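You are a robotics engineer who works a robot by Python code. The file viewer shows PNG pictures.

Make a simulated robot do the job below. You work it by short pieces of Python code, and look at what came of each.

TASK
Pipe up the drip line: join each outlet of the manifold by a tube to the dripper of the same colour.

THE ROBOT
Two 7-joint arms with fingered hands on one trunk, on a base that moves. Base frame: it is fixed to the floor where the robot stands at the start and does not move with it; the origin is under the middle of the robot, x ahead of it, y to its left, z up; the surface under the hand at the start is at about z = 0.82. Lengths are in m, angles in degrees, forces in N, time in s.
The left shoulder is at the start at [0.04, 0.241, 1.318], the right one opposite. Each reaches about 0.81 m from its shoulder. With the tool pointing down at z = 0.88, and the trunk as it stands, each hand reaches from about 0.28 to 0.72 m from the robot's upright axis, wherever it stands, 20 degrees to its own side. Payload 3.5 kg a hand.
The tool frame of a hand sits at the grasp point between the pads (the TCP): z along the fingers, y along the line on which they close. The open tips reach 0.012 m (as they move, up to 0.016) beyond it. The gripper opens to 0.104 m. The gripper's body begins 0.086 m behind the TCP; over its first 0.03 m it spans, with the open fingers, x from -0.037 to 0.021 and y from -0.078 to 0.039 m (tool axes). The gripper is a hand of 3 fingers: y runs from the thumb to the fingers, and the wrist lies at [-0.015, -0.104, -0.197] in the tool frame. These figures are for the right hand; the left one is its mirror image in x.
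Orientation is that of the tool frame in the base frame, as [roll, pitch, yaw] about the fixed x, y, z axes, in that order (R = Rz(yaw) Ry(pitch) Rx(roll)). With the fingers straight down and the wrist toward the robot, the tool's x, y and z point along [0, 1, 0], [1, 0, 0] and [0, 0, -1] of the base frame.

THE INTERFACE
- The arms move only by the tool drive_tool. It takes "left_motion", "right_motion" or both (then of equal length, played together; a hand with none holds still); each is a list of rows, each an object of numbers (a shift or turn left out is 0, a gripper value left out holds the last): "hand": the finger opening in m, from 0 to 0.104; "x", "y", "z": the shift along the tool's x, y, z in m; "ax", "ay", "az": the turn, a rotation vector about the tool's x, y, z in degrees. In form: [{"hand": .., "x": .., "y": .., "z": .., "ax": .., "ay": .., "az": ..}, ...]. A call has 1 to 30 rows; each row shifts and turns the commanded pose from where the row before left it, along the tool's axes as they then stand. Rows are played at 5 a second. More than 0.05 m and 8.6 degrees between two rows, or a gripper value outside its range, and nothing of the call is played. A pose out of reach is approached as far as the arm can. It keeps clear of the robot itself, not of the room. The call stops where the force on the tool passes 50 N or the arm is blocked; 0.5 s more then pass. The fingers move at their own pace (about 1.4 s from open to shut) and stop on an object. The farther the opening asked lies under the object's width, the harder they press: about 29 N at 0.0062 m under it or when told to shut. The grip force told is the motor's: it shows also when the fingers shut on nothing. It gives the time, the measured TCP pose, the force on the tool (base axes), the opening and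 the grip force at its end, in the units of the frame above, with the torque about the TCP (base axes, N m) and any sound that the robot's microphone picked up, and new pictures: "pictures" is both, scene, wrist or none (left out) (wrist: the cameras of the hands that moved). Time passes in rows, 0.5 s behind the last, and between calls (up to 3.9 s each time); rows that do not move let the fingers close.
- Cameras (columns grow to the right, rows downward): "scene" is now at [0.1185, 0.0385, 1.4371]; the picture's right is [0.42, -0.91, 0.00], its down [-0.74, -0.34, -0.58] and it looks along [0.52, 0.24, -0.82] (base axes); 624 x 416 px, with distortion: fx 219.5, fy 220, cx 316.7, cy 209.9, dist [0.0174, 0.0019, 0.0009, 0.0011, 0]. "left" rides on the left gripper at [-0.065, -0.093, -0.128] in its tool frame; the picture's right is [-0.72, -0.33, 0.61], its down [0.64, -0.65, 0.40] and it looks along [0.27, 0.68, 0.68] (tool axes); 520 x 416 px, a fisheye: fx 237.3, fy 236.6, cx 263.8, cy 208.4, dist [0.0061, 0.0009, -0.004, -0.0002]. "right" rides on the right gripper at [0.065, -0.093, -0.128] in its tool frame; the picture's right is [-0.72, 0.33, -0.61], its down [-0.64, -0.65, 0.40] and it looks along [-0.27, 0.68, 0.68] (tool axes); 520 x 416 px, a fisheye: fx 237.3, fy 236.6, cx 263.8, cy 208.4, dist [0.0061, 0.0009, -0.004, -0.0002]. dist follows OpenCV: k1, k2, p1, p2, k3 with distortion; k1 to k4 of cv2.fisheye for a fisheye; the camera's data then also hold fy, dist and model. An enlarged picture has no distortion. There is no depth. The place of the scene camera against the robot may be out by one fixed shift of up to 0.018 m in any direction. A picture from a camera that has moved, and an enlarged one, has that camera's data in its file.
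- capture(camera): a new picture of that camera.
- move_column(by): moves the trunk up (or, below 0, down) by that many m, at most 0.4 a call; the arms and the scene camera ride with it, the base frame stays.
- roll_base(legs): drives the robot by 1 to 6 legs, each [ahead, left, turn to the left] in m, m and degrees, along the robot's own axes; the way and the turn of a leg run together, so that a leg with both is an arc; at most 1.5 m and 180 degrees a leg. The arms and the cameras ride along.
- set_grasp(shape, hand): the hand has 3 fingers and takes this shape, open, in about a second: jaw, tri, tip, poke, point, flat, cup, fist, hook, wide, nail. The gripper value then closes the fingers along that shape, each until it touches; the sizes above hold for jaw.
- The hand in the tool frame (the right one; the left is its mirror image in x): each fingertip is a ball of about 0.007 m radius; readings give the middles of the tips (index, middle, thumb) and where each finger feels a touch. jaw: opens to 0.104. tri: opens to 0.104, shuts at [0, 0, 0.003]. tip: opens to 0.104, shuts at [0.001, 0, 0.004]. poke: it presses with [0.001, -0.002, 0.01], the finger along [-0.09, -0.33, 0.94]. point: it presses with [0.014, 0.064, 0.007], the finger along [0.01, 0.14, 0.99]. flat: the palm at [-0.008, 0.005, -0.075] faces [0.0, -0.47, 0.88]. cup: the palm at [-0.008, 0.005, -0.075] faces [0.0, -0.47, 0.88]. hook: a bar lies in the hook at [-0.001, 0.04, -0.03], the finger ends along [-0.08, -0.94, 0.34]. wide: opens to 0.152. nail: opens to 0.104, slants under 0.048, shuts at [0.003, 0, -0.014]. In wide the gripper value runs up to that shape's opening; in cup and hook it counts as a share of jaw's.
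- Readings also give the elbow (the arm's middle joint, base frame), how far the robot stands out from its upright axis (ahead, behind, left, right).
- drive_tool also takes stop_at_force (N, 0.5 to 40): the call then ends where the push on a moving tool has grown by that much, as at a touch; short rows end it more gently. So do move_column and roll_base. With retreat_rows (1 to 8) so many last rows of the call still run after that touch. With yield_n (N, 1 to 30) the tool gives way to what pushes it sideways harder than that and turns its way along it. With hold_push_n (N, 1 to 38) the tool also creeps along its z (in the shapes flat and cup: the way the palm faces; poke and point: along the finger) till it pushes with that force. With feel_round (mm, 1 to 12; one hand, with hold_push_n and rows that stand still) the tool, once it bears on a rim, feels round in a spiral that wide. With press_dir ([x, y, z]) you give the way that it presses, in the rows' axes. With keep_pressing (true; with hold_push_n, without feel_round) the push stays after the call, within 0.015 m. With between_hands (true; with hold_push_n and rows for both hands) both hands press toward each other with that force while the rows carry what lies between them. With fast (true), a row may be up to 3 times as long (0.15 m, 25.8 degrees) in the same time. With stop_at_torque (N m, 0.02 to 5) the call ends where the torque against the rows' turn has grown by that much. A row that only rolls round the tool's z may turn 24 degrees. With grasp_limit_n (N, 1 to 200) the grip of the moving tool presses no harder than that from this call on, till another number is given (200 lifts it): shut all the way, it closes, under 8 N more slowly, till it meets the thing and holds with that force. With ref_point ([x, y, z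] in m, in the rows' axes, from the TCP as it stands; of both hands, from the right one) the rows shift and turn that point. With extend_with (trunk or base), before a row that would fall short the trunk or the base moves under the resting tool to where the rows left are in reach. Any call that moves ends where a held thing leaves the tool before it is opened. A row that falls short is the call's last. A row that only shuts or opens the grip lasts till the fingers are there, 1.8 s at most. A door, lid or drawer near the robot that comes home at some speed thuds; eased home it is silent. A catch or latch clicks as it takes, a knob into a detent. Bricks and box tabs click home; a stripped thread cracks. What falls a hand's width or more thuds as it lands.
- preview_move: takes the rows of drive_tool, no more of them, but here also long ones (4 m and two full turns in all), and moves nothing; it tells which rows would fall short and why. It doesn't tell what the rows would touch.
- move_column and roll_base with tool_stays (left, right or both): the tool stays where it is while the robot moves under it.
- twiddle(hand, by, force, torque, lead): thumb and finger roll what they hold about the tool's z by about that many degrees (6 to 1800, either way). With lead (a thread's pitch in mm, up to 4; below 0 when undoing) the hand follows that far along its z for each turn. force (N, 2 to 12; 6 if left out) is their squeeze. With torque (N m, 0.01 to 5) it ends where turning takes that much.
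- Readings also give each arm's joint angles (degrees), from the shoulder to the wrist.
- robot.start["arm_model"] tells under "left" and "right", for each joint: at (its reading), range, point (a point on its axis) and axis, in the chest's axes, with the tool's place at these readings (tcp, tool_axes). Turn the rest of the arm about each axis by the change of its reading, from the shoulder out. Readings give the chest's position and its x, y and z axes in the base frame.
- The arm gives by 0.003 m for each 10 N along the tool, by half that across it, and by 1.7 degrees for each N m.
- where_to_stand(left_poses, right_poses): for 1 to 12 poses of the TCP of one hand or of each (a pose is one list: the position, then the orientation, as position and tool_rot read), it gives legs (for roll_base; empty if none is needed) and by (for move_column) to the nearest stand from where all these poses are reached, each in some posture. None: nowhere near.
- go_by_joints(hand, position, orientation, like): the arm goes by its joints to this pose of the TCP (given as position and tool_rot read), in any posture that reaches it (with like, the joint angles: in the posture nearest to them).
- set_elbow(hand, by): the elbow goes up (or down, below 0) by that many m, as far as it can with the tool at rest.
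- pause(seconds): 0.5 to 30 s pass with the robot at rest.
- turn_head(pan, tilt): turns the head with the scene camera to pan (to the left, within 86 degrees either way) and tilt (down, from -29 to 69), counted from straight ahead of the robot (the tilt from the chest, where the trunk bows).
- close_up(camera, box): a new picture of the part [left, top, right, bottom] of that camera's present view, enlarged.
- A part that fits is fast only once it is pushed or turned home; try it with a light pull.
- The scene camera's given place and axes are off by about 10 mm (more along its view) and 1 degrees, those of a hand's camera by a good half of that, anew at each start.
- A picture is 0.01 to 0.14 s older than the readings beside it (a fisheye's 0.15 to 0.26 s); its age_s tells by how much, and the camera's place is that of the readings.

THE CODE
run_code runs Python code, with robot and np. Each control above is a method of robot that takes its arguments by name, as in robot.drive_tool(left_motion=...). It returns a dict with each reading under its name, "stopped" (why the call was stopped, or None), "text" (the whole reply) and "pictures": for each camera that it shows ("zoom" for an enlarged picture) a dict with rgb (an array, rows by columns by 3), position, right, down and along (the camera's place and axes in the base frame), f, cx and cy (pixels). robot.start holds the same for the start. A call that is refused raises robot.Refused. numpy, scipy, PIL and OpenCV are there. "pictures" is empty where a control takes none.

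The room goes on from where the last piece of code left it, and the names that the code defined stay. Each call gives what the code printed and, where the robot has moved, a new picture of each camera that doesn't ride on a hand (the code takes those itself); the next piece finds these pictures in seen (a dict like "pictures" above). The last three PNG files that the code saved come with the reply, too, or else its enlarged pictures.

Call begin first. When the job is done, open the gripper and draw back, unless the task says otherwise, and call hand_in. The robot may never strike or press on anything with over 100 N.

Request:
begin()

```text
The code runs in /workdir/runs/start0.
t: 0.0
left_position: [0.3074, 0.3861, 1.0655]
left_tool_rot: [179.9, 0.0, 89.9]
left_wrist_force: [-0.6, 0.5, 0.2]
left_wrist_torque: [-0.02, 0.02, 0.0]
left_gripper_width: 0.1036
left_grasp_force: 0.1
left_shape: jaw
left_fingertips: [[-0.0055, 0.0583, 0.0029], [0.0113, 0.0585, 0.0046], [-0.0001, -0.0584, 0.0017]]
left_joint angles: [-25.4, 45.3, 38.0, 143.7, 52.7, -85.2, 18.5]
left_elbow: [-0.0327, 0.4656, 1.131]
right_position: [0.4085, 0.0341, 1.0263]
right_tool_rot: [180.0, 0.1, 89.9]
right_wrist_force: [0.1, -0.5, 0.1]
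right_wrist_torque: [0.0, 0.0, 0.0]
right_gripper_width: 0.1036
right_grasp_force: 0.2
right_shape: jaw
right_fingertips: [[0.0053, 0.0579, 0.0031], [-0.0111, 0.0589, 0.0047], [0.0, -0.0593, 0.0018]]
right_joint angles: [43.0, 1.3, -61.7, 109.6, 3.4, -109.8, 62.8]
right_elbow: [0.2443, -0.2199, 1.094]
trunk travel left (down, up): [-0.413, 0.341]
robot x, y, heading: [-0.0026, -0.0027, 0.0]
stands out: [0.484, 0.24, 0.541, 0.305]
chest position: [0.0193, -0.0, 1.3194]
chest axes: [[0.9985, 0.0, -0.055], [0.0, 1.0, 0.0], [0.055, 0.0, 0.9985]]
head pan, tilt: [24.9, 54.8]
at 0 s; pictures: scene
```

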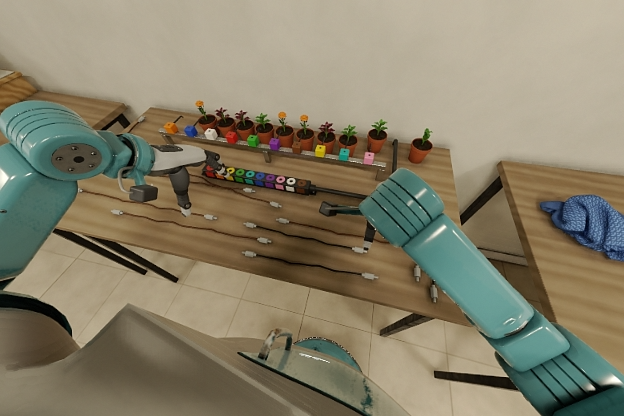

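```python
from PIL import Image
print(robot.start.keys())
print({k:v for k,v in robot.start['pictures']['scene'].items() if k!='rgb'})
print(robot.start['arm_model'])
def save(p,name,s=1):
    im=Image.fromarray(p['rgb'])
    if s!=1: im=im.resize((int(im.width*s),int(im.height*s)),Image.LANCZOS)
    im.save(name)
r=robot.close_up(camera='scene',box=[150,90,330,210]); z1=r['pictures']['zoom']; save(z1,'a.png')
print(z1['rgb'].shape, {k:v for k,v in z1.items() if k!='rgb'})
r=robot.close_up(camera='scene',box=[270,90,450,210]); z2=r['pictures']['zoom']; save(z2,'b.png')
r=robot.close_up(camera='scene',box=[60,120,480,320]); z3=r['pictures']['zoom']; save(z3,'c.png')
```

```text
dict_keys(['stopped', 'text', 't', 'left_position', 'left_tool_rot', 'left_wrist_force', 'left_wrist_torque', 'left_gripper_width', 'left_grasp_force', 'left_shape', 'left_fingertips', 'left_joint angles', 'left_elbow', 'right_position', 'right_tool_rot', 'right_wrist_force', 'right_wrist_torque', 'right_gripper_width', 'right_grasp_force', 'right_shape', 'right_fingertips', 'right_joint angles', 'right_elbow', 'trunk travel left (down, up)', 'robot x, y, heading', 'stands out', 'chest position', 'chest axes', 'head pan, tilt', 'pictures', 'arm_model'])
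{'position': array([0.1185, 0.0385, 1.4371]), 'right': array([ 0.4207, -0.9072,  0.    ]), 'down': array([-0.7413, -0.3438, -0.5765]), 'along': array([ 0.523 ,  0.2425, -0.8171]), 'f': 219.5, 'cx': 316.7, 'cy': 209.9, 'fy': 220.0, 'dist': array([0.0174, 0.0019, 0.0009, 0.0011, 0.    ]), 'model': 'radial', 'age_s': 0.048}
{'left': {'at': [-25.43, 45.31, 38.04, 143.71, 52.68, -85.24, 18.52], 'range': [[-66.0, 170.0], [-23.0, 147.0], [-147.0, 147.0], [2.0, 144.0], [-164.0, 164.0], [-115.0, 115.0], [-172.0, 172.0]], 'point': [[0.02, 0.1735, 0.0], [0.02, 0.2405, 0.0], [-0.0073, 0.3048, -0.0575], [-0.0452, 0.4674, -0.1899], [0.0396, 0.4613, -0.1507], [0.1864, 0.4014, -0.0474], [0.2219, 0.4014, -0.0894]], 'axis': [[0.0, -1.0, 0.0], [0.9031, 0.0, -0.4293], [0.3019, -0.7109, 0.6351], [0.3161, -0.5539, -0.7703], [-0.7757, 0.3165, -0.546], [-0.2428, -0.9482, -0.2048], [-0.6448, 0.0, 0.7643]], 'slides': [False, False, False, False, False, False, False], 'tcp': [0.3016, 0.3863, -0.2386], 'tool_axes': [[0.0, 1.0, 0.0], [0.9985, 0.0, 0.055], [0.055, 0.0, -0.9985]]}, 'right': {'at': [43.04, 1.29, -61.75, 109.6, 3.35, -109.82, 62.79], 'range': [[-66.0, 170.0], [-23.0, 147.0], [-147.0, 147.0], [2.0, 144.0], [-164.0, 164.0], [-115.0, 115.0], [-172.0, 172.0]], 'point': [[0.02, -0.1735, 0.0], [0.02, -0.2405, 0.0], [0.0817, -0.2426, -0.0661], [0.2361, -0.222, -0.2115], [0.2678, -0.1395, -0.1806], [0.2886, 0.0189, -0.0791], [0.3241, 0.0189, -0.1212]], 'axis': [[0.0, -1.0, 0.0], [-0.7309, 0.0, -0.6825], [0.6823, -0.0225, -0.7307], [0.6366, -0.4733, 0.6089], [0.1097, 0.8371, 0.5359], [0.6802, -0.4564, 0.5737], [0.6447, -0.0002, -0.7645]], 'slides': [False, False, False, False, False, False, False], 'tcp': [0.4037, 0.034, -0.2704], 'tool_axes': [[-0.0006, 1.0, -0.0007], [0.9985, 0.0006, 0.0548],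 [0.0548, -0.0007, -0.9985]]}}
(414, 624, 3) {'position': array([0.1185, 0.0385, 1.4371]), 'right': array([ 0.4207, -0.9072,  0.    ]), 'down': array([-0.7413, -0.3438, -0.5765]), 'along': array([ 0.523 ,  0.2425, -0.8171]), 'f': 762.2, 'cx': 575.9, 'cy': 413.5, 'age_s': 0.048}
at 0 s; pictures: a.png, b.png, c.png
```

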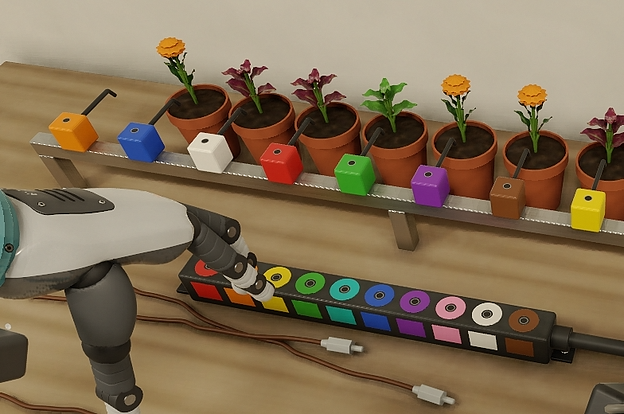

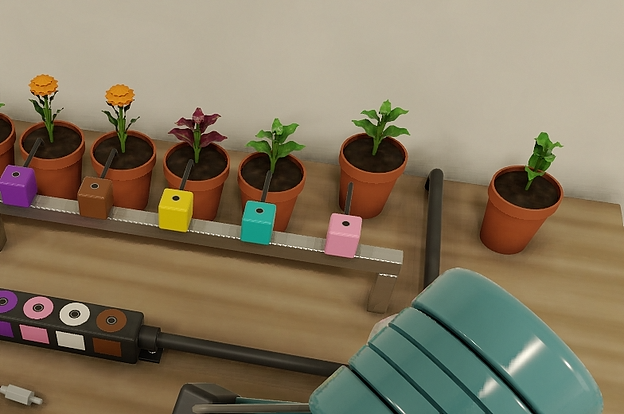

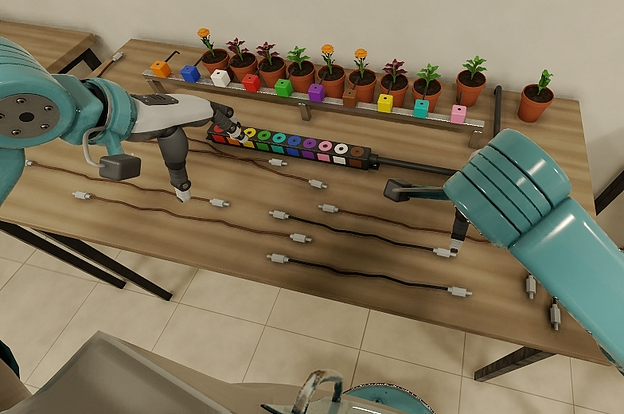

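```python
import time
r=robot.capture(camera='left'); pl=r['pictures']['left']; save(pl,'a.png',1.5)
print({k:v for k,v in pl.items() if k!='rgb'})
r=robot.capture(camera='right'); pr=r['pictures']['right']; save(pr,'b.png',1.5)
print({k:v for k,v in pr.items() if k!='rgb'})
print(r.keys()); print(r['text'])
```

```text
{'position': array([0.2141, 0.3194, 1.1925]), 'right': array([-0.3262, -0.7191, -0.6136]), 'down': array([-0.653 ,  0.6408, -0.4036]), 'along': array([ 0.6835,  0.269 , -0.6787]), 'f': 237.3, 'cx': 263.8, 'cy': 208.4, 'fy': 236.6, 'dist': array([ 0.0061,  0.0009, -0.004 , -0.0002]), 'model': 'fisheye', 'age_s': 0.203}
{'position': array([0.3159, 0.0978, 1.1555]), 'right': array([ 0.327 , -0.7185,  0.6139]), 'down': array([-0.6523, -0.6416, -0.4034]), 'along': array([ 0.6838, -0.2685, -0.6785]), 'f': 237.3, 'cx': 263.8, 'cy': 208.4, 'fy': 236.6, 'dist': array([ 0.0061,  0.0009, -0.004 , -0.0002]), 'model': 'fisheye', 'age_s': 0.226}
dict_keys(['stopped', 'text', 'taken', 'pictures'])
taken
at 0 s; pictures: a.png, b.png
```

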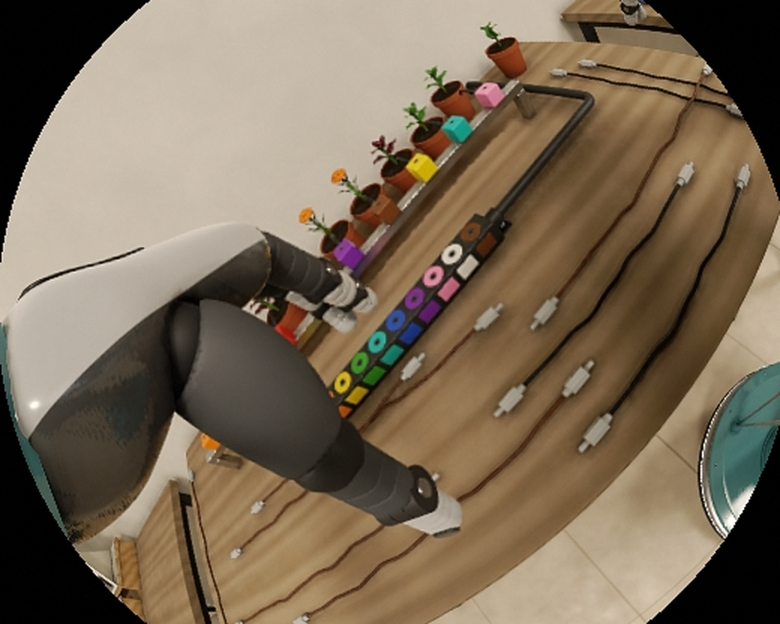

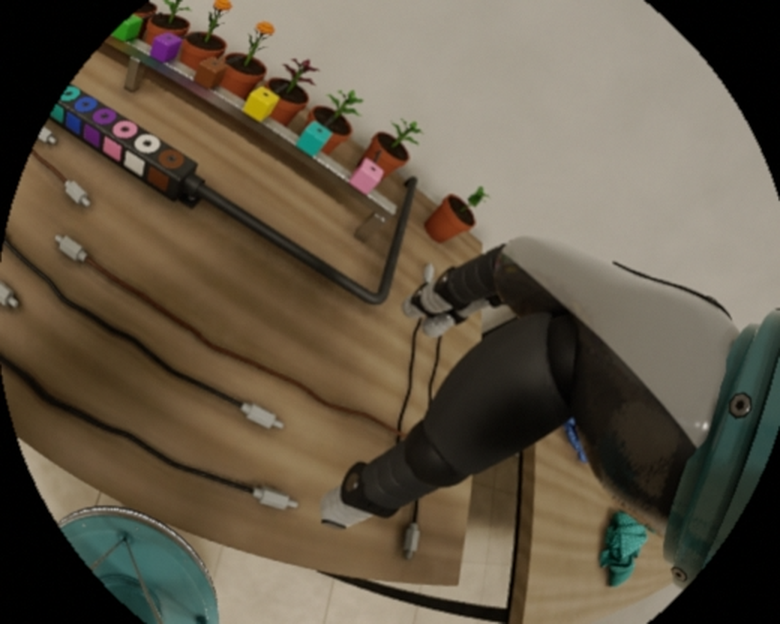

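```python
import cv2
from scipy.spatial.transform import Rotation as Rot
np.set_printoptions(precision=4,suppress=True,linewidth=160)
def ray(p,u,v):
    fy=p.get('fy',p['f'])
    K=np.array([[p['f'],0,p['cx']],[0,fy,p['cy']],[0,0,1.]])
    pt=np.array([[[u,v]]],float)
    if p.get('model')=='fisheye':
        x=(u-p['cx'])/p['f']; y=(v-p['cy'])/fy; td=np.hypot(x,y); th=td; k=p['dist']
        for _ in range(20):
            th=td/(1+k[0]*th**2+k[1]*th**4+k[2]*th**6+k[3]*th**8)
        d=np.array([np.sin(th)*x/max(td,1e-9),np.sin(th)*y/max(td,1e-9),np.cos(th)])
    elif p.get('model')=='radial':
        q=cv2.undistortPoints(pt,K,np.array(p['dist'])).ravel(); d=np.array([q[0],q[1],1])
    else:
        d=np.array([(u-p['cx'])/p['f'],(v-p['cy'])/fy,1])
    w=d[0]*p['right']+d[1]*p['down']+d[2]*p['along']
    return w/np.linalg.norm(w)
def onz(p,u,v,z):
    d=ray(p,u,v); o=np.array(p['position']); return o+d*(z-o[2])/d[2]
def proj(p,X):
    X=np.array(X,float)-p['position']; c=np.array([X@p['right'],X@p['down'],X@p['along']])
    fy=p.get('fy',p['f'])
    if p.get('model')=='fisheye':
        r=np.hypot(c[0],c[1]); th=np.arctan2(r,c[2]); k=p['dist']
        td=th*(1+k[0]*th**2+k[1]*th**4+k[2]*th**6+k[3]*th**8)
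        x,y=c[0]/max(r,1e-9)*td,c[1]/max(r,1e-9)*td
    else:
        x,y=c[0]/c[2],c[1]/c[2]
        if p.get('model')=='radial':
            k1,k2,p1,p2,k3=p['dist']; r2=x*x+y*y; s=1+k1*r2+k2*r2**2+k3*r2**3
            x,y=x*s+2*p1*x*y+p2*(r2+2*x*x), y*s+p1*(r2+2*y*y)+2*p2*x*y
    return np.array([p['f']*x+p['cx'],fy*y+p['cy']])
def tri(obs):
    A=np.zeros((3,3));b=np.zeros(3)
    for p,u,v in obs:
        d=ray(p,u,v);M=np.eye(3)-np.outer(d,d);A+=M;b+=M@p['position']
    X=np.linalg.solve(A,b)
    res=[np.linalg.norm(np.cross(X-p['position'],ray(p,u,v))) for p,u,v in obs]
    return X,np.array(res)
S=dict(robot.start)
def upd(r):
    for k,v in r.items():
        if k not in('pictures','text'): S[k]=v
    return r
def RM(rpy): return Rot.from_euler('xyz',rpy,degrees=True).as_matrix()
def RPY(R): return Rot.from_matrix(R).as_euler('xyz',degrees=True)
def pose(h): return np.array(S[h+'_position']),RM(S[h+'_tool_rot'])
s0=robot.start['pictures']['scene']
print('pink dripper',tri([(s0,369.5,155.5),(pl,487/1.5,89/1.5),(pr,371/1.5,167/1.5)]))
print('brown outlet',tri([(z1,524,321),(pl,471/1.5,232/1.5),(pr,171/1.5,159/1.5)]))
print('black plug',tri([(z3,459,292),(pl,743/1.5,176/1.5),(pr,272/1.5,498/1.5)]))
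print('black plug',tri([(z3,279,259),(pl,596/1.5,432/1.5)]))
for nm,(u,v) in dict(c1=(151,107),c2=(448,149),c3=(472,325),e=(200,262)).items(): print(nm,onz(s0,u,v,0.82))
```

```text
pink dripper (array([0.7177, 0.1213, 0.9282]), array([0.006 , 0.0028, 0.0063]))
brown outlet (array([0.5641, 0.3021, 0.862 ]), array([0.0037, 0.0016, 0.0051]))
black plug (array([ 0.3597, -0.006 ,  0.8367]), array([0.0026, 0.0015, 0.0034]))
black plug (array([0.2785, 0.3334, 0.8238]), array([0.0014, 0.0014]))
c1 [0.7375 1.2486 0.82  ]
c2 [ 1.033  -0.1495  0.82  ]
c3 [ 0.3593 -0.2746  0.82  ]
e [0.2001 0.4542 0.82  ]
at 0 s; pictures: none, as the robot has not moved
```

```python
def rows_between(p0,R0,p1,R1,step=0.04,ang=8.0,n=None,hand=None):
    rv=Rot.from_matrix(R0.T@R1).as_rotvec(); a=np.degrees(np.linalg.norm(rv)); d=np.linalg.norm(p1-p0)
    if n is None: n=max(1,int(np.ceil(max(d/step,a/ang)-1e-9)))
    rows=[];R=R0.copy();dR=Rot.from_rotvec(rv/n).as_matrix()
    for i in range(n):
        t=R.T@((p1-p0)/n); w=np.degrees(rv/n)
        row=dict(x=float(t[0]),y=float(t[1]),z=float(t[2]),ax=float(w[0]),ay=float(w[1]),az=float(w[2]))
        if hand is not None: row['hand']=float(hand)
        rows.append(row);R=R@dR
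    return rows
def brief(h,r=None):
    s=f"{h}: p={S[h+'_position']} rpy={S[h+'_tool_rot']} F={S[h+'_wrist_force']} w={S[h+'_gripper_width']} g={S[h+'_grasp_force']} q={S[h+'_joint angles']}"
    if r is not None and r.get('stopped'): s+=' STOPPED: '+str(r['stopped'])
    print(s)
def drive(h,rows,**kw):
    r=None
    for i in range(0,len(rows),30):
        r=upd(robot.drive_tool(**{h+'_motion':rows[i:i+30]},**kw))
        if r['stopped']: break
    return r
def move(h,p=None,R=None,step=0.04,ang=8.0,hand=None,quiet=False,**kw):
    p0,R0=pose(h)
    p=p0 if p is None else np.array(p,float); R=R0 if R is None else R
    r=drive(h,rows_between(p0,R0,p,R,step,ang,hand=hand),**kw)
    if not quiet: brief(h,r)
    return r
def prev(h,p=None,R=None):
    p0,R0=pose(h)
    p=p0 if p is None else np.array(p,float); R=R0 if R is None else R
    return robot.preview_move(**{h+'_motion':rows_between(p0,R0,p,R)[:30]})
def Rz(a): return Rot.from_euler('z',a,degrees=True).as_matrix()
def Rx(a): return Rot.from_euler('x',a,degrees=True).as_matrix()
def Ry(a): return Rot.from_euler('y',a,degrees=True).as_matrix()
RD=np.array([[0,1,0],[1,0,0],[0,0,-1.]])
print(prev('right',[0.40,-0.45,1.15],Rz(-30)@RD)['text'])
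print(prev('left',[0.25,0.70,1.25],Rz(40)@RD)['text'])
```

```text
every row is in reach
right fingertips at the last pose, as now bent (base frame): [[0.454, -0.474, 1.147], [0.446, -0.489, 1.146], [0.349, -0.421, 1.148]]
every row is in reach
left fingertips at the last pose, as now bent (base frame): [[0.298, 0.733, 1.246], [0.288, 0.747, 1.245], [0.205, 0.662, 1.247]]
at 0 s; pictures: scene
```

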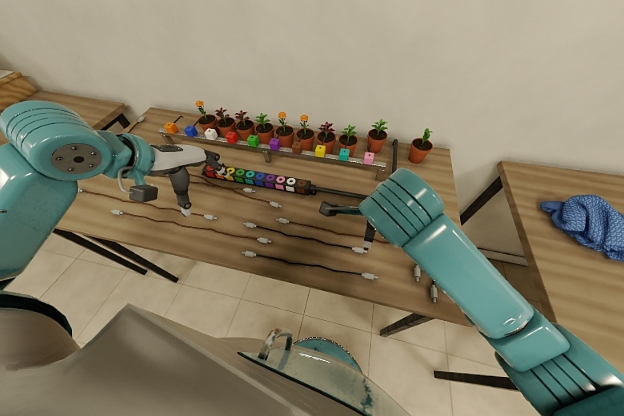

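```python
move('right',[0.40,-0.45,1.15],Rz(-30)@RD)
move('left',[0.10,0.78,1.25],Rz(60)@RD)
```

```text
right: p=[0.4015, -0.4511, 1.1508] rpy=[-180.0, -0.2, 60.2] F=[0.0, 0.2, 0.0] w=0.1037 g=0.1 q=[49.7, 93.2, -41.6, 125.8, 61.2, -76.6, 66.7]
left: p=[0.1005, 0.7808, 1.2499] rpy=[-179.8, 0.1, 149.8] F=[-0.2, 0.5, 0.0] w=0.1036 g=0.1 q=[-48.1, 61.9, 109.9, 82.2, 51.4, -100.8, 2.8]
at 6 s; pictures: scene
```

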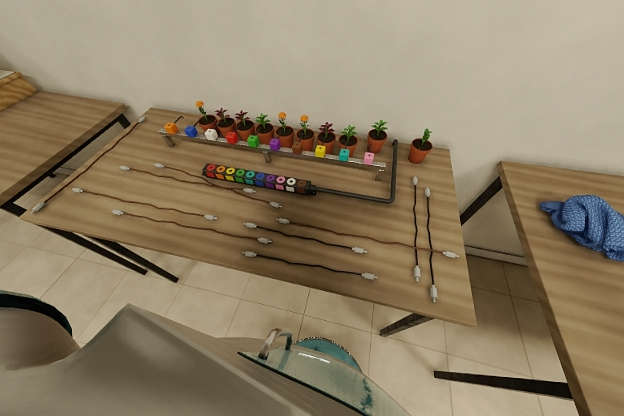

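```python
def zoom(cam,box,name=None,s=1.6):
    p=robot.close_up(camera=cam,box=[int(round(b)) for b in box])['pictures']['zoom']
    if name: save(p,name,s)
    return p
za=zoom('scene',[10,90,250,250],'a.png',2)
zb=zoom('scene',[230,130,500,310],'b.png',2)
zc=zoom('scene',[230,200,320,260],'c.png',1.5)
```

```text
at 6 s; pictures: a.png, b.png, c.png
```

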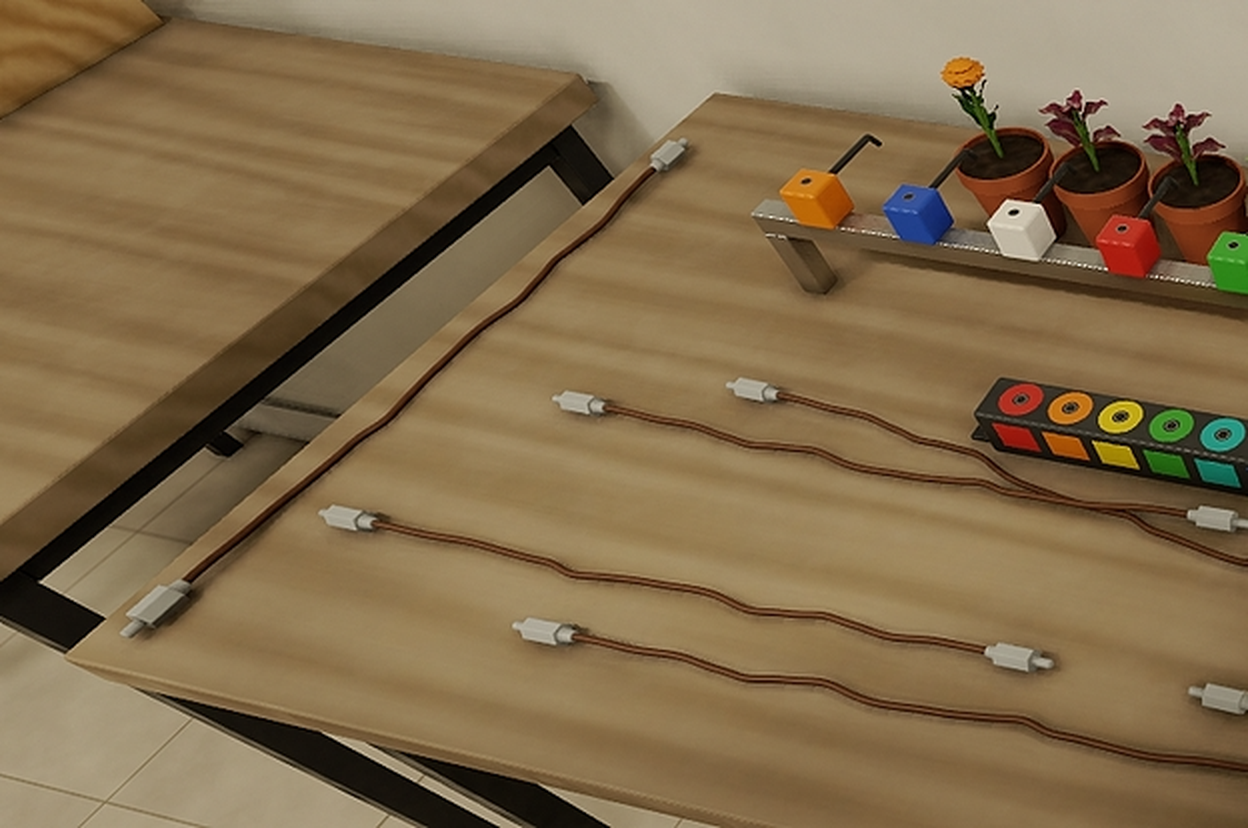

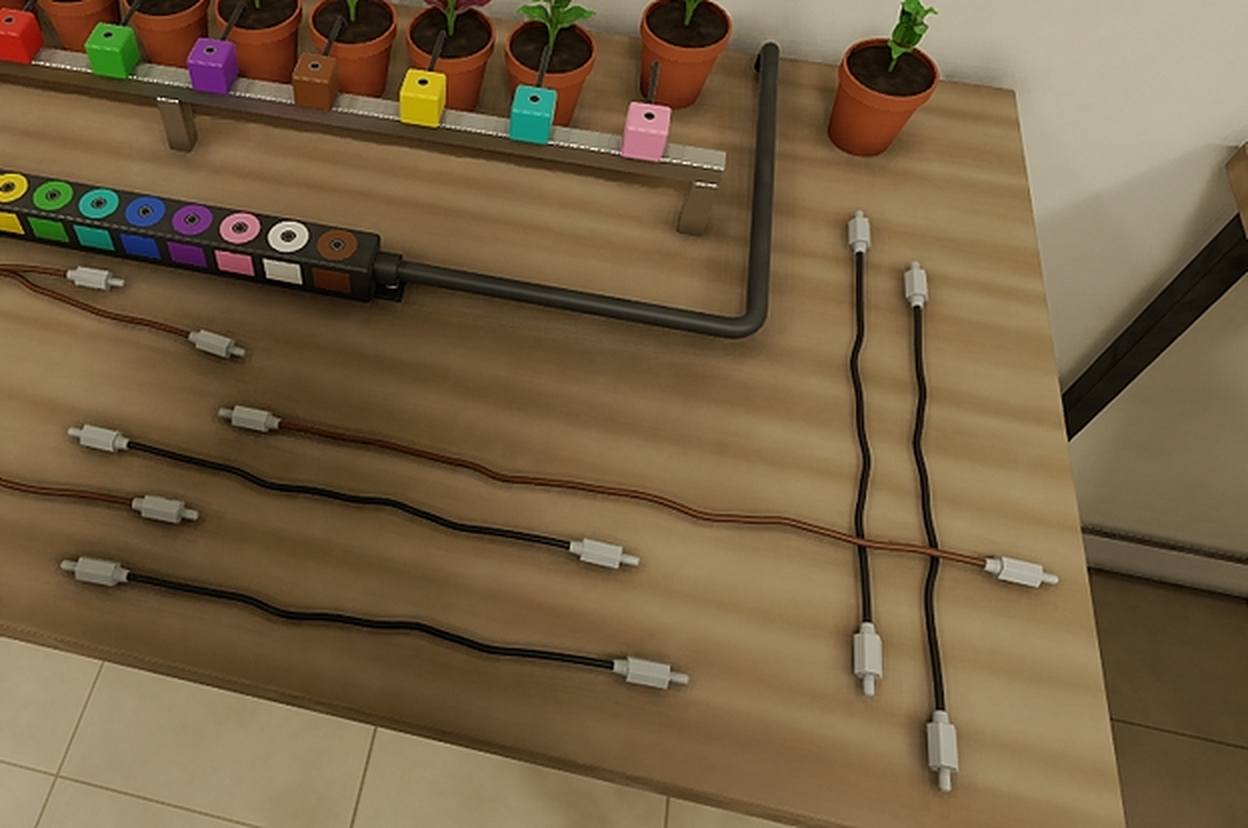

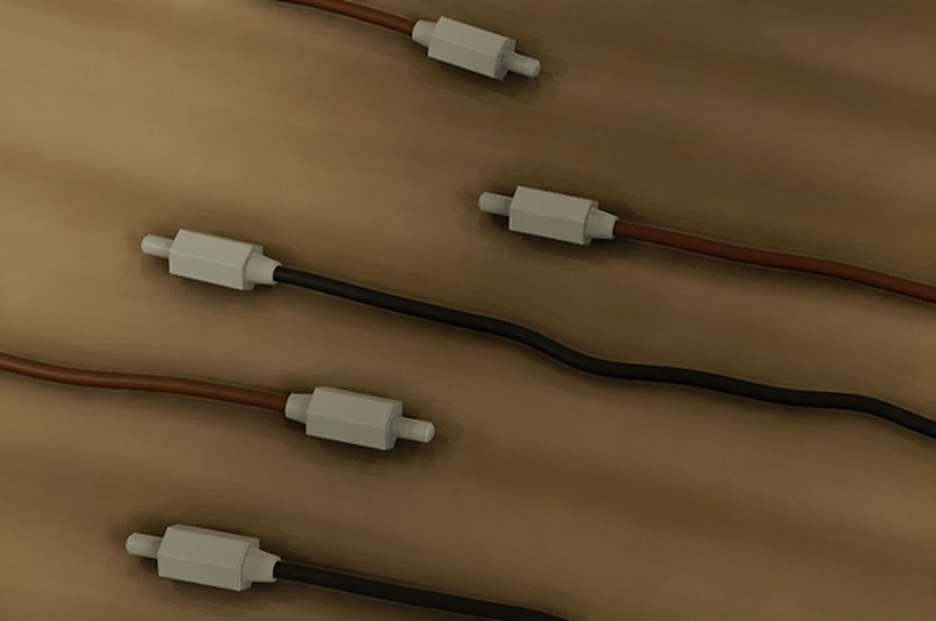

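```python
ZT=0.82
def P(p,u,v,s,z=ZT+0.008): return onz(p,(u+0.5)/s-0.5,(v+0.5)/s-0.5,z)
tubes={
'B1':(P(za,158,607,2),P(za,668,155,2)),
'B2':(P(za,580,403,2),P(zb,92,278,2)),
'B3':(P(za,752,389,2),P(zb,214,344,2)),
'B4':(P(za,345,518,2),P(za,1014,657,2)),
'B5':(P(za,543,631,2),P(zb,163,509,2)),
'B6':(P(zb,250,419,2),P(zb,1021,572,2)),
'K1':(P(zb,99,438,2),P(zb,602,553,2)),
'K2':(P(zb,97,571,2),P(zb,648,672,2)),
'K3':(P(zb,859,233,2),P(zb,867,657,2)),
'K4':(P(zb,916,285,2),P(zb,942,748,2))}
for k,(a,b) in tubes.items(): print(k,a,b,round(np.linalg.norm(a-b),3))
pts=[P(zc,u,v,1.5) for u,v in [(126,543),(158,549),(243,563),(277,570)]]
print([round(np.linalg.norm(pts[i+1]-pts[i]),4) for i in range(3)], np.linalg.norm(P(zc,210,528,1.5)-P(zc,201,585,1.5)),np.linalg.norm(P(zc,146,534,1.5)-P(zc,143,557,1.5)),np.linalg.norm(P(zc,330,568,1.5)-P(zc,328,585,1.5)))
outs=dict(red=P(za,1020,399,2,.86),orange=P(za,1070,407,2,.86),yellow=P(za,1120,416,2,.86),green=P(za,1171,425,2,.86),teal=P(zb,99,203,2,.86),blue=P(zb,145,211,2,.86),purple=P(zb,192,219,2,.86),pink=P(zb,240,227,2,.86),white=P(zb,288,236,2,.86),brown=P(zb,337,244,2,.86))
drs=dict(orange=P(za,806,181,2,.925),blue=P(za,908,196,2,.925),white=P(za,1013,212,2,.925),red=P(za,1121,228,2,.925),green=P(zb,104,36,2,.925),purple=P(zb,208,50,2,.925),brown=P(zb,314,66,2,.925),yellow=P(zb,423,82,2,.925),teal=P(zb,535,98,2,.925),pink=P(zb,650,115,2,.925))
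for k in outs: print(k,outs[k],drs[k],round(np.linalg.norm(outs[k]-drs[k]),3))
d=outs['red']-outs['brown']; print(np.linalg.norm(d)/9,np.degrees(np.arctan2(-d[0],d[1])))
d=drs['orange']-drs['pink']; print(np.linalg.norm(d)/9,np.degrees(np.arctan2(-d[0],d[1])))
zd=zoom('scene',[250,160,320,206],'a.png',1.5)
ze=zoom('scene',[285,115,385,181],'b.png',1.5)
```

```text
B1 [0.1272 1.0678 0.828 ] [0.6346 1.1889 0.828 ] 0.522
B2 [0.3766 0.9814 0.828 ] [0.4837 0.4802 0.828 ] 0.513
B3 [0.4423 0.8756 0.828 ] [0.4685 0.3599 0.828 ] 0.516
B4 [0.2286 1.0312 0.828 ] [0.3334 0.5294 0.828 ] 0.513
B5 [0.2207 0.8205 0.828 ] [0.3356 0.3193 0.828 ] 0.514
B6 [0.4221 0.3022 0.828 ] [ 0.5297 -0.2067  0.828 ] 0.52
K1 [0.3639 0.3904 0.828 ] [0.4288 0.0424 0.828 ] 0.354
K2 [0.2799 0.3336 0.828 ] [ 0.3658 -0.0081  0.828 ] 0.352
K3 [ 0.7851 -0.0566  0.828 ] [ 0.4312 -0.127   0.828 ] 0.361
K4 [ 0.7482 -0.1072  0.828 ] [ 0.3947 -0.1765  0.828 ] 0.36
[np.float64(0.0098), np.float64(0.0256), np.float64(0.0103)] 0.017593048828086873 0.007155790749202099 0.005191147845449332
red [0.4987 0.6492 0.86  ] [0.6257 0.6322 0.925 ] 0.144
orange [0.5073 0.6114 0.86  ] [0.5723 0.8836 0.925 ] 0.287
yellow [0.515  0.5734 0.86  ] [0.6974 0.2933 0.925 ] 0.34
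green [0.5229 0.5353 0.86  ] [0.641  0.5492 0.925 ] 0.136
teal [0.531  0.4969 0.86  ] [0.7163 0.2083 0.925 ] 0.349
blue [0.5389 0.4593 0.86  ] [0.5902 0.8002 0.925 ] 0.351
purple [0.5471 0.4214 0.86  ] [0.661  0.4641 0.925 ] 0.138
pink [0.5554 0.3833 0.86  ] [0.7346 0.1232 0.925 ] 0.322
white [0.5628 0.3451 0.86  ] [0.6077 0.7161 0.925 ] 0.379
brown [0.5713 0.3073 0.86  ] [0.6789 0.3786 0.925 ] 0.145
0.0388341845233911 11.989716273765726
0.08638483031826955 12.050453200277559
at 6 s; pictures: a.png, b.png
```

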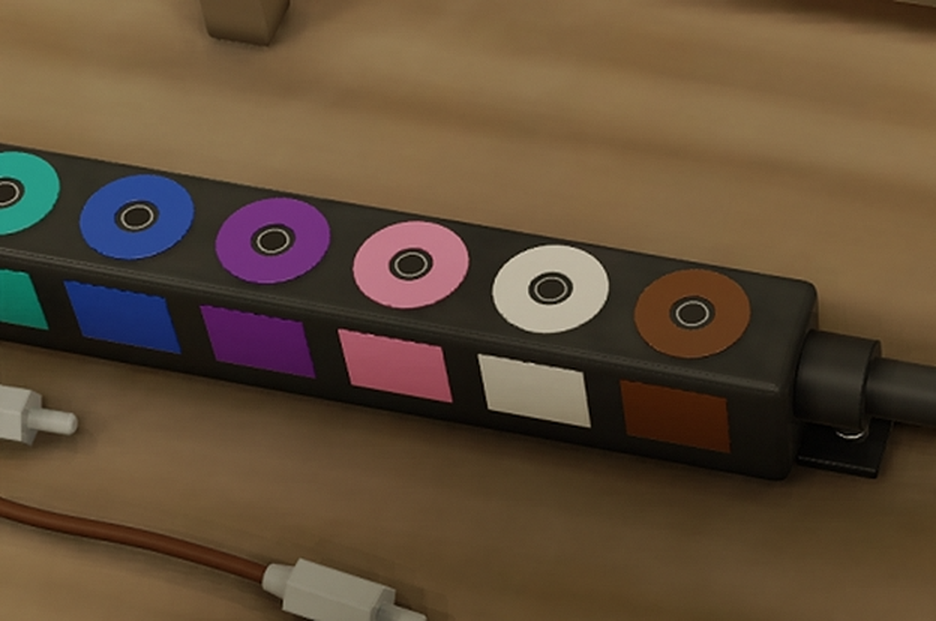

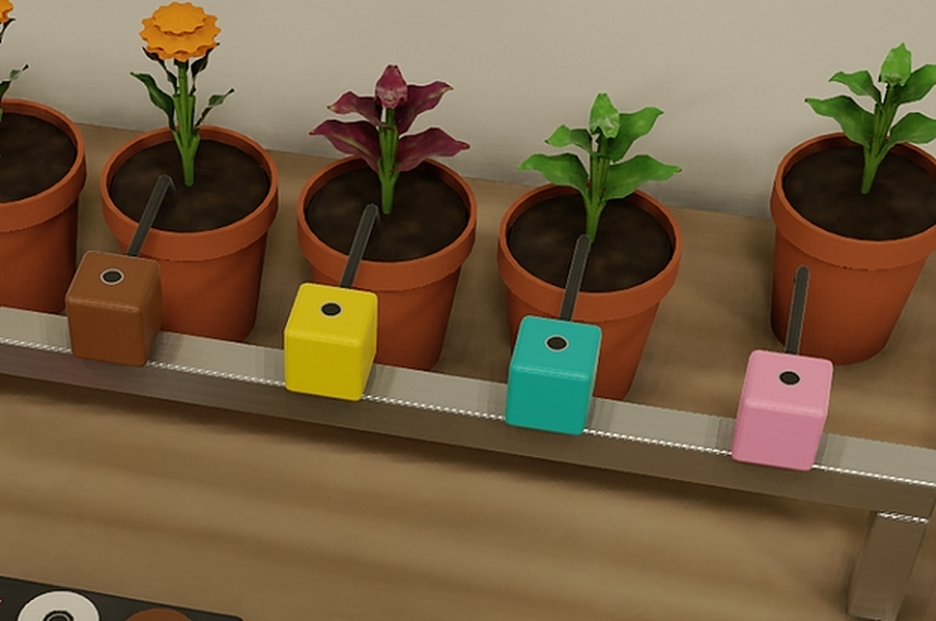

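```python
r=upd(robot.turn_head(pan=80,tilt=55)); save(r['pictures']['scene'],'a.png',1.5); sL=r['pictures']['scene']
r=upd(robot.turn_head(pan=-70,tilt=55)); save(r['pictures']['scene'],'b.png',1.5); sR=r['pictures']['scene']
r=upd(robot.turn_head(pan=0,tilt=62)); print(r['text'])
```

```text
t: 12.7
left_position: [0.1005, 0.7809, 1.2497]
left_tool_rot: [-179.9, 0.0, 149.8]
left_wrist_force: [0.4, 0.5, 0.0]
left_wrist_torque: [0.02, -0.01, 0.01]
left_gripper_width: 0.1036
left_grasp_force: 0.0
left_shape: jaw
left_fingertips: [[-0.0055, 0.0583, 0.0029], [0.0113, 0.0585, 0.0046], [-0.0001, -0.0584, 0.0017]]
left_joint angles: [-48.1, 61.8, 109.8, 82.5, 51.3, -100.7, 2.9]
left_elbow: [-0.0566, 0.518, 1.2538]
right_position: [0.4014, -0.4507, 1.1509]
right_tool_rot: [-180.0, -0.2, 60.2]
right_wrist_force: [-0.3, 0.0, 0.6]
right_wrist_torque: [0.03, 0.0, 0.0]
right_gripper_width: 0.1037
right_grasp_force: 0.1
right_shape: jaw
right_fingertips: [[0.0053, 0.0579, 0.0031], [-0.0111, 0.0589, 0.0047], [0.0, -0.0593, 0.0018]]
right_joint angles: [49.6, 93.1, -41.8, 125.9, 61.0, -76.5, 66.9]
right_elbow: [0.0557, -0.5392, 1.3303]
trunk travel left (down, up): [-0.413, 0.341]
robot x, y, heading: [-0.0026, -0.0027, 0.0]
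stands out: [0.466, 0.24, 0.856, 0.608]
chest position: [0.0192, 0.0002, 1.3202]
chest axes: [[0.9985, 0.0, -0.0543], [0.0, 1.0, 0.0], [0.0543, 0.0, 0.9985]]
head pan, tilt: [-0.1, 62.0]
at 13 s; pictures: scene, a.png, b.png
```

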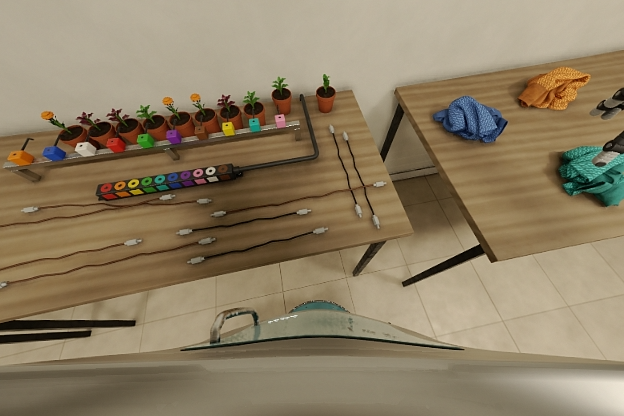

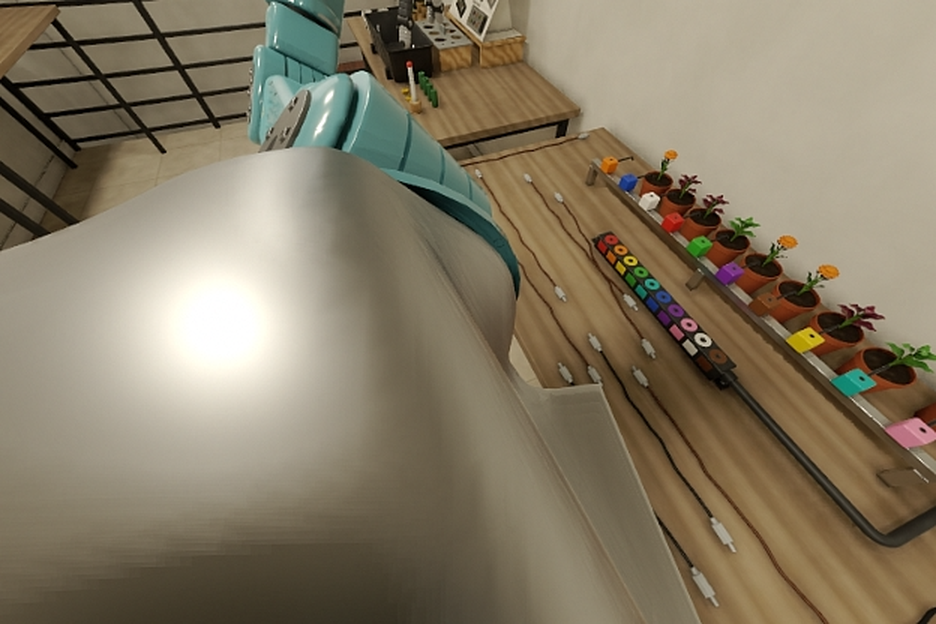

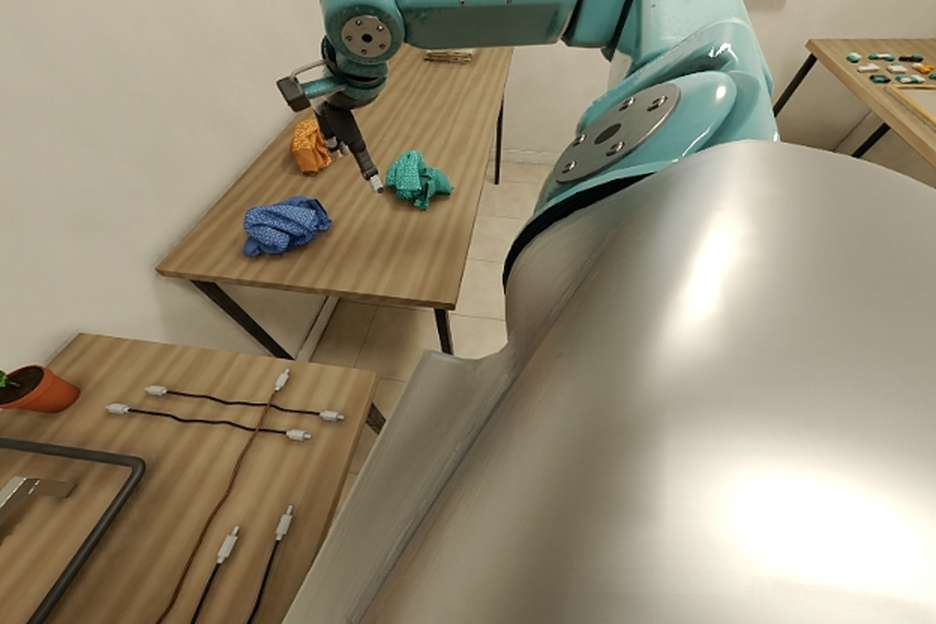

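```python
s1=seen['scene']
r=upd(robot.roll_base(legs=[[0,0,12],[0,0.35,0]])); print(r['text'])
r=upd(robot.turn_head(pan=0,tilt=48))
```

```text
t: 16.1
left_position: [-0.1358, 1.1298, 1.2489]
left_tool_rot: [-179.9, -0.1, 161.8]
left_wrist_force: [-0.4, 0.5, 0.8]
left_wrist_torque: [0.01, -0.02, -0.02]
left_gripper_width: 0.1036
left_grasp_force: 0.0
left_shape: jaw
left_fingertips: [[-0.0055, 0.0583, 0.0029], [0.0113, 0.0585, 0.0046], [-0.0001, -0.0584, 0.0017]]
left_joint angles: [-48.1, 61.8, 109.8, 82.5, 51.3, -100.7, 2.9]
left_elbow: [-0.2398, 0.8402, 1.2532]
right_position: [0.4131, -0.0103, 1.1511]
right_tool_rot: [-179.9, -0.1, 72.2]
right_wrist_force: [0.0, -0.2, -0.3]
right_wrist_torque: [-0.02, -0.04, 0.04]
right_gripper_width: 0.1037
right_grasp_force: 0.0
right_shape: jaw
right_fingertips: [[0.0053, 0.0579, 0.0031], [-0.0111, 0.0589, 0.0047], [0.0, -0.0593, 0.0018]]
right_joint angles: [49.6, 93.1, -41.8, 125.9, 61.0, -76.5, 66.9]
right_elbow: [0.0936, -0.1738, 1.3329]
trunk travel left (down, up): [-0.415, 0.34]
robot x, y, heading: [-0.0716, 0.3458, 12.4]
stands out: [0.466, 0.24, 0.856, 0.608]
chest position: [-0.0545, 0.3501, 1.3209]
chest axes: [[0.9768, 0.2071, -0.0543], [-0.2074, 0.9783, -0.0006], [0.053, 0.0118, 0.9985]]
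head pan, tilt: [-0.1, 62.0]
at 17 s; pictures: scene
```

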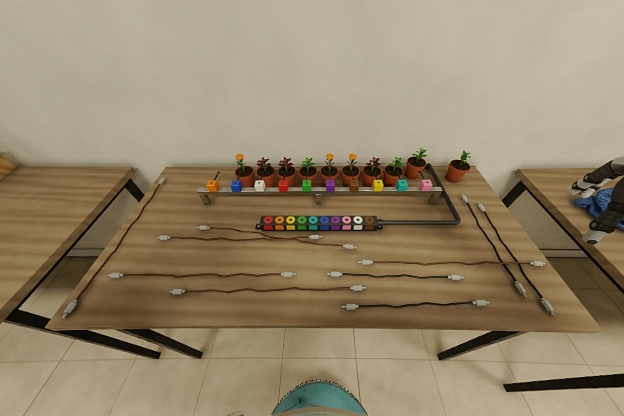

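```python
from scipy.optimize import least_squares
s2=seen['scene']
AM=robot.start['arm_model']
def fk(h,q,all_=False):
    m=AM[h];R=np.eye(3);t=np.zeros(3);pts=[];axs=[]
    for i in range(7):
        a=np.array(m['axis'][i]);a=a/np.linalg.norm(a);p=np.array(m['point'][i])
        pts.append(R@p+t);axs.append(R@a)
        Ri=Rot.from_rotvec(a*np.radians(q[i]-m['at'][i])).as_matrix()
        t=R@(p-Ri@p)+t;R=R@Ri
    P_=R@np.array(m['tcp'])+t;Rt=R@np.array(m['tool_axes']).T
    return (P_,Rt,np.array(pts),np.array(axs)) if all_ else (P_,Rt)
def chest(): return np.array(S['chest position']),np.array(S['chest axes']).T
for h in('left','right'):
    p,R,pts,axs=fk(h,S[h+'_joint angles'],True);c,C=chest()
    print(c+C@p-pose(h)[0],np.degrees(Rot.from_matrix((C@R).T@pose(h)[1]).as_rotvec()))
    print('wrist pts in tool',(pts[4:]-p)@R,'axis7',axs[6]@R)
def ik(h,p,R,q0,ch=None,wreg=0.0003):
    c,C=ch or chest();pc=C.T@(np.array(p)-c);Rc=C.T@R
    rg=np.array(AM[h]['range']);q0=np.clip(q0,rg[:,0]+1.01,rg[:,1]-1.01)
    def f(q):
        P_,Rt=fk(h,q);return np.r_[(P_-pc)*10,Rot.from_matrix(Rc.T@Rt).as_rotvec()*2,wreg*(q-q0)*0.1]
    s=least_squares(f,q0,bounds=(rg[:,0]+1,rg[:,1]-1),max_nfev=60)
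    return s.x,np.linalg.norm(s.fun[:3])/10,np.degrees(np.linalg.norm(s.fun[3:6])/2)
YAW=12.0;RT=Rz(YAW)
def TB(p): return RT@np.array(p,float)   # table frame -> base
def BT(p): return RT.T@np.array(p,float)
def poseT(h):
    p,R=pose(h);return BT(p),RT.T@R
for k in outs: print(k,BT(outs[k]),BT(drs[k]))
for k,(a,b) in tubes.items(): print(k,BT(a),BT(b))
print(BT(S['chest position']))
```

```text
[-0.0016  0.0002  0.0004] [ 0.0452 -0.0301  0.0183]
wrist pts in tool [[ 0.0245 -0.2317 -0.0574]
 [ 0.0151 -0.1045 -0.1973]
 [ 0.0151 -0.0714 -0.1534]] axis7 [-0.     -0.6018 -0.7986]
[-0.0008 -0.0004 -0.0001] [ 0.0146 -0.0604  0.0808]
wrist pts in tool [[-0.1844 -0.1887 -0.1891]
 [-0.0152 -0.1045 -0.1973]
 [-0.0152 -0.0713 -0.1533]] axis7 [-0.0001  0.6018  0.7986]
red [0.6227 0.5313 0.86  ] [0.7435 0.4883 0.925 ]
orange [0.6233 0.4926 0.86  ] [0.7435 0.7453 0.925 ]
yellow [0.6229 0.4538 0.86  ] [0.7431 0.1419 0.925 ]
green [0.6227 0.4149 0.86  ] [0.7412 0.404  0.925 ]
teal [0.6227 0.3757 0.86  ] [0.744  0.0548 0.925 ]
blue [0.6226 0.3372 0.86  ] [0.7437 0.66   0.925 ]
purple [0.6227 0.2985 0.86  ] [0.743  0.3166 0.925 ]
pink [0.623  0.2594 0.86  ] [ 0.7441 -0.0322  0.925 ]
white [0.6222 0.2206 0.86  ] [0.7433 0.5741 0.925 ]
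brown [0.6227 0.1818 0.86  ] [0.7428 0.2292 0.925 ]
B1 [0.3464 1.0181 0.828 ] [0.8679 1.0309 0.828 ]
B2 [0.5725 0.8817 0.828 ] [0.573  0.3691 0.828 ]
B3 [0.6147 0.7645 0.828 ] [0.533  0.2546 0.828 ]
B4 [0.438  0.9611 0.828 ] [0.4361 0.4485 0.828 ]
B5 [0.3864 0.7567 0.828 ] [0.3947 0.2426 0.828 ]
B6 [0.4757 0.2078 0.828 ] [ 0.4751 -0.3123  0.828 ]
K1 [0.4371 0.3062 0.828 ] [ 0.4283 -0.0477  0.828 ]
K2 [0.3432 0.2681 0.828 ] [ 0.3561 -0.0839  0.828 ]
K3 [ 0.7562 -0.2186  0.828 ] [ 0.3954 -0.2138  0.828 ]
K4 [ 0.7095 -0.2604  0.828 ] [ 0.3493 -0.2547  0.828 ]
[0.0195 0.3534 1.3209]
at 17 s; pictures: none, as the robot has not moved
```

```python
def moveT(h,p=None,R=None,**kw):
    return move(h,None if p is None else TB(p),None if R is None else RT@R,**kw)
def prevT(h,p=None,R=None):
    return prev(h,None if p is None else TB(p),None if R is None else RT@R)
def cap(cam,name=None,s=1.5):
    p=robot.capture(camera=cam)['pictures'][cam]
    if name: save(p,name,s)
    return p
moveT('right',[0.55,0.20,1.02],Rz(20)@RD)
upd(robot.pause(seconds=0.5))
t=time.time();p=cap('right','a.png');print(time.time()-t)
uv=proj(p,outs['pink']);print(uv)
t=time.time();z=zoom('right',[uv[0]-50,uv[1]-40,uv[0]+50,uv[1]+40],'b.png');print(time.time()-t)
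print({k:v for k,v in z.items() if k!='rgb'},z['rgb'].shape)
print({k:v for k,v in p.items() if k!='rgb'})
```

```text
right: p=[0.4966, 0.3083, 1.0197] rpy=[179.8, 0.2, 122.0] F=[0.9, 0.6, -0.4] w=0.1037 g=0.0 q=[56.8, 35.6, -58.1, 95.9, 43.1, -68.4, 31.2]
1.6504337787628174
[196.671  221.1853]
1.3994169235229492
{'position': array([0.3837, 0.3143, 1.1476]), 'right': array([ 0.6542, -0.4366,  0.6175]), 'down': array([-0.2127, -0.8898, -0.4038]), 'along': array([ 0.7258,  0.1329, -0.675 ]), 'f': 1096.3, 'cx': 597.8, 'cy': 194.2, 'age_s': 0.213} (520, 520, 3)
{'position': array([0.3837, 0.3143, 1.1476]), 'right': array([ 0.6542, -0.4366,  0.6175]), 'down': array([-0.2127, -0.8898, -0.4038]), 'along': array([ 0.7258,  0.1329, -0.675 ]), 'f': 237.3, 'cx': 263.8, 'cy': 208.4, 'fy': 236.6, 'dist': array([ 0.0061,  0.0009, -0.004 , -0.0002]), 'model': 'fisheye', 'age_s': 0.213}
at 20 s; pictures: scene, a.png, b.png
```

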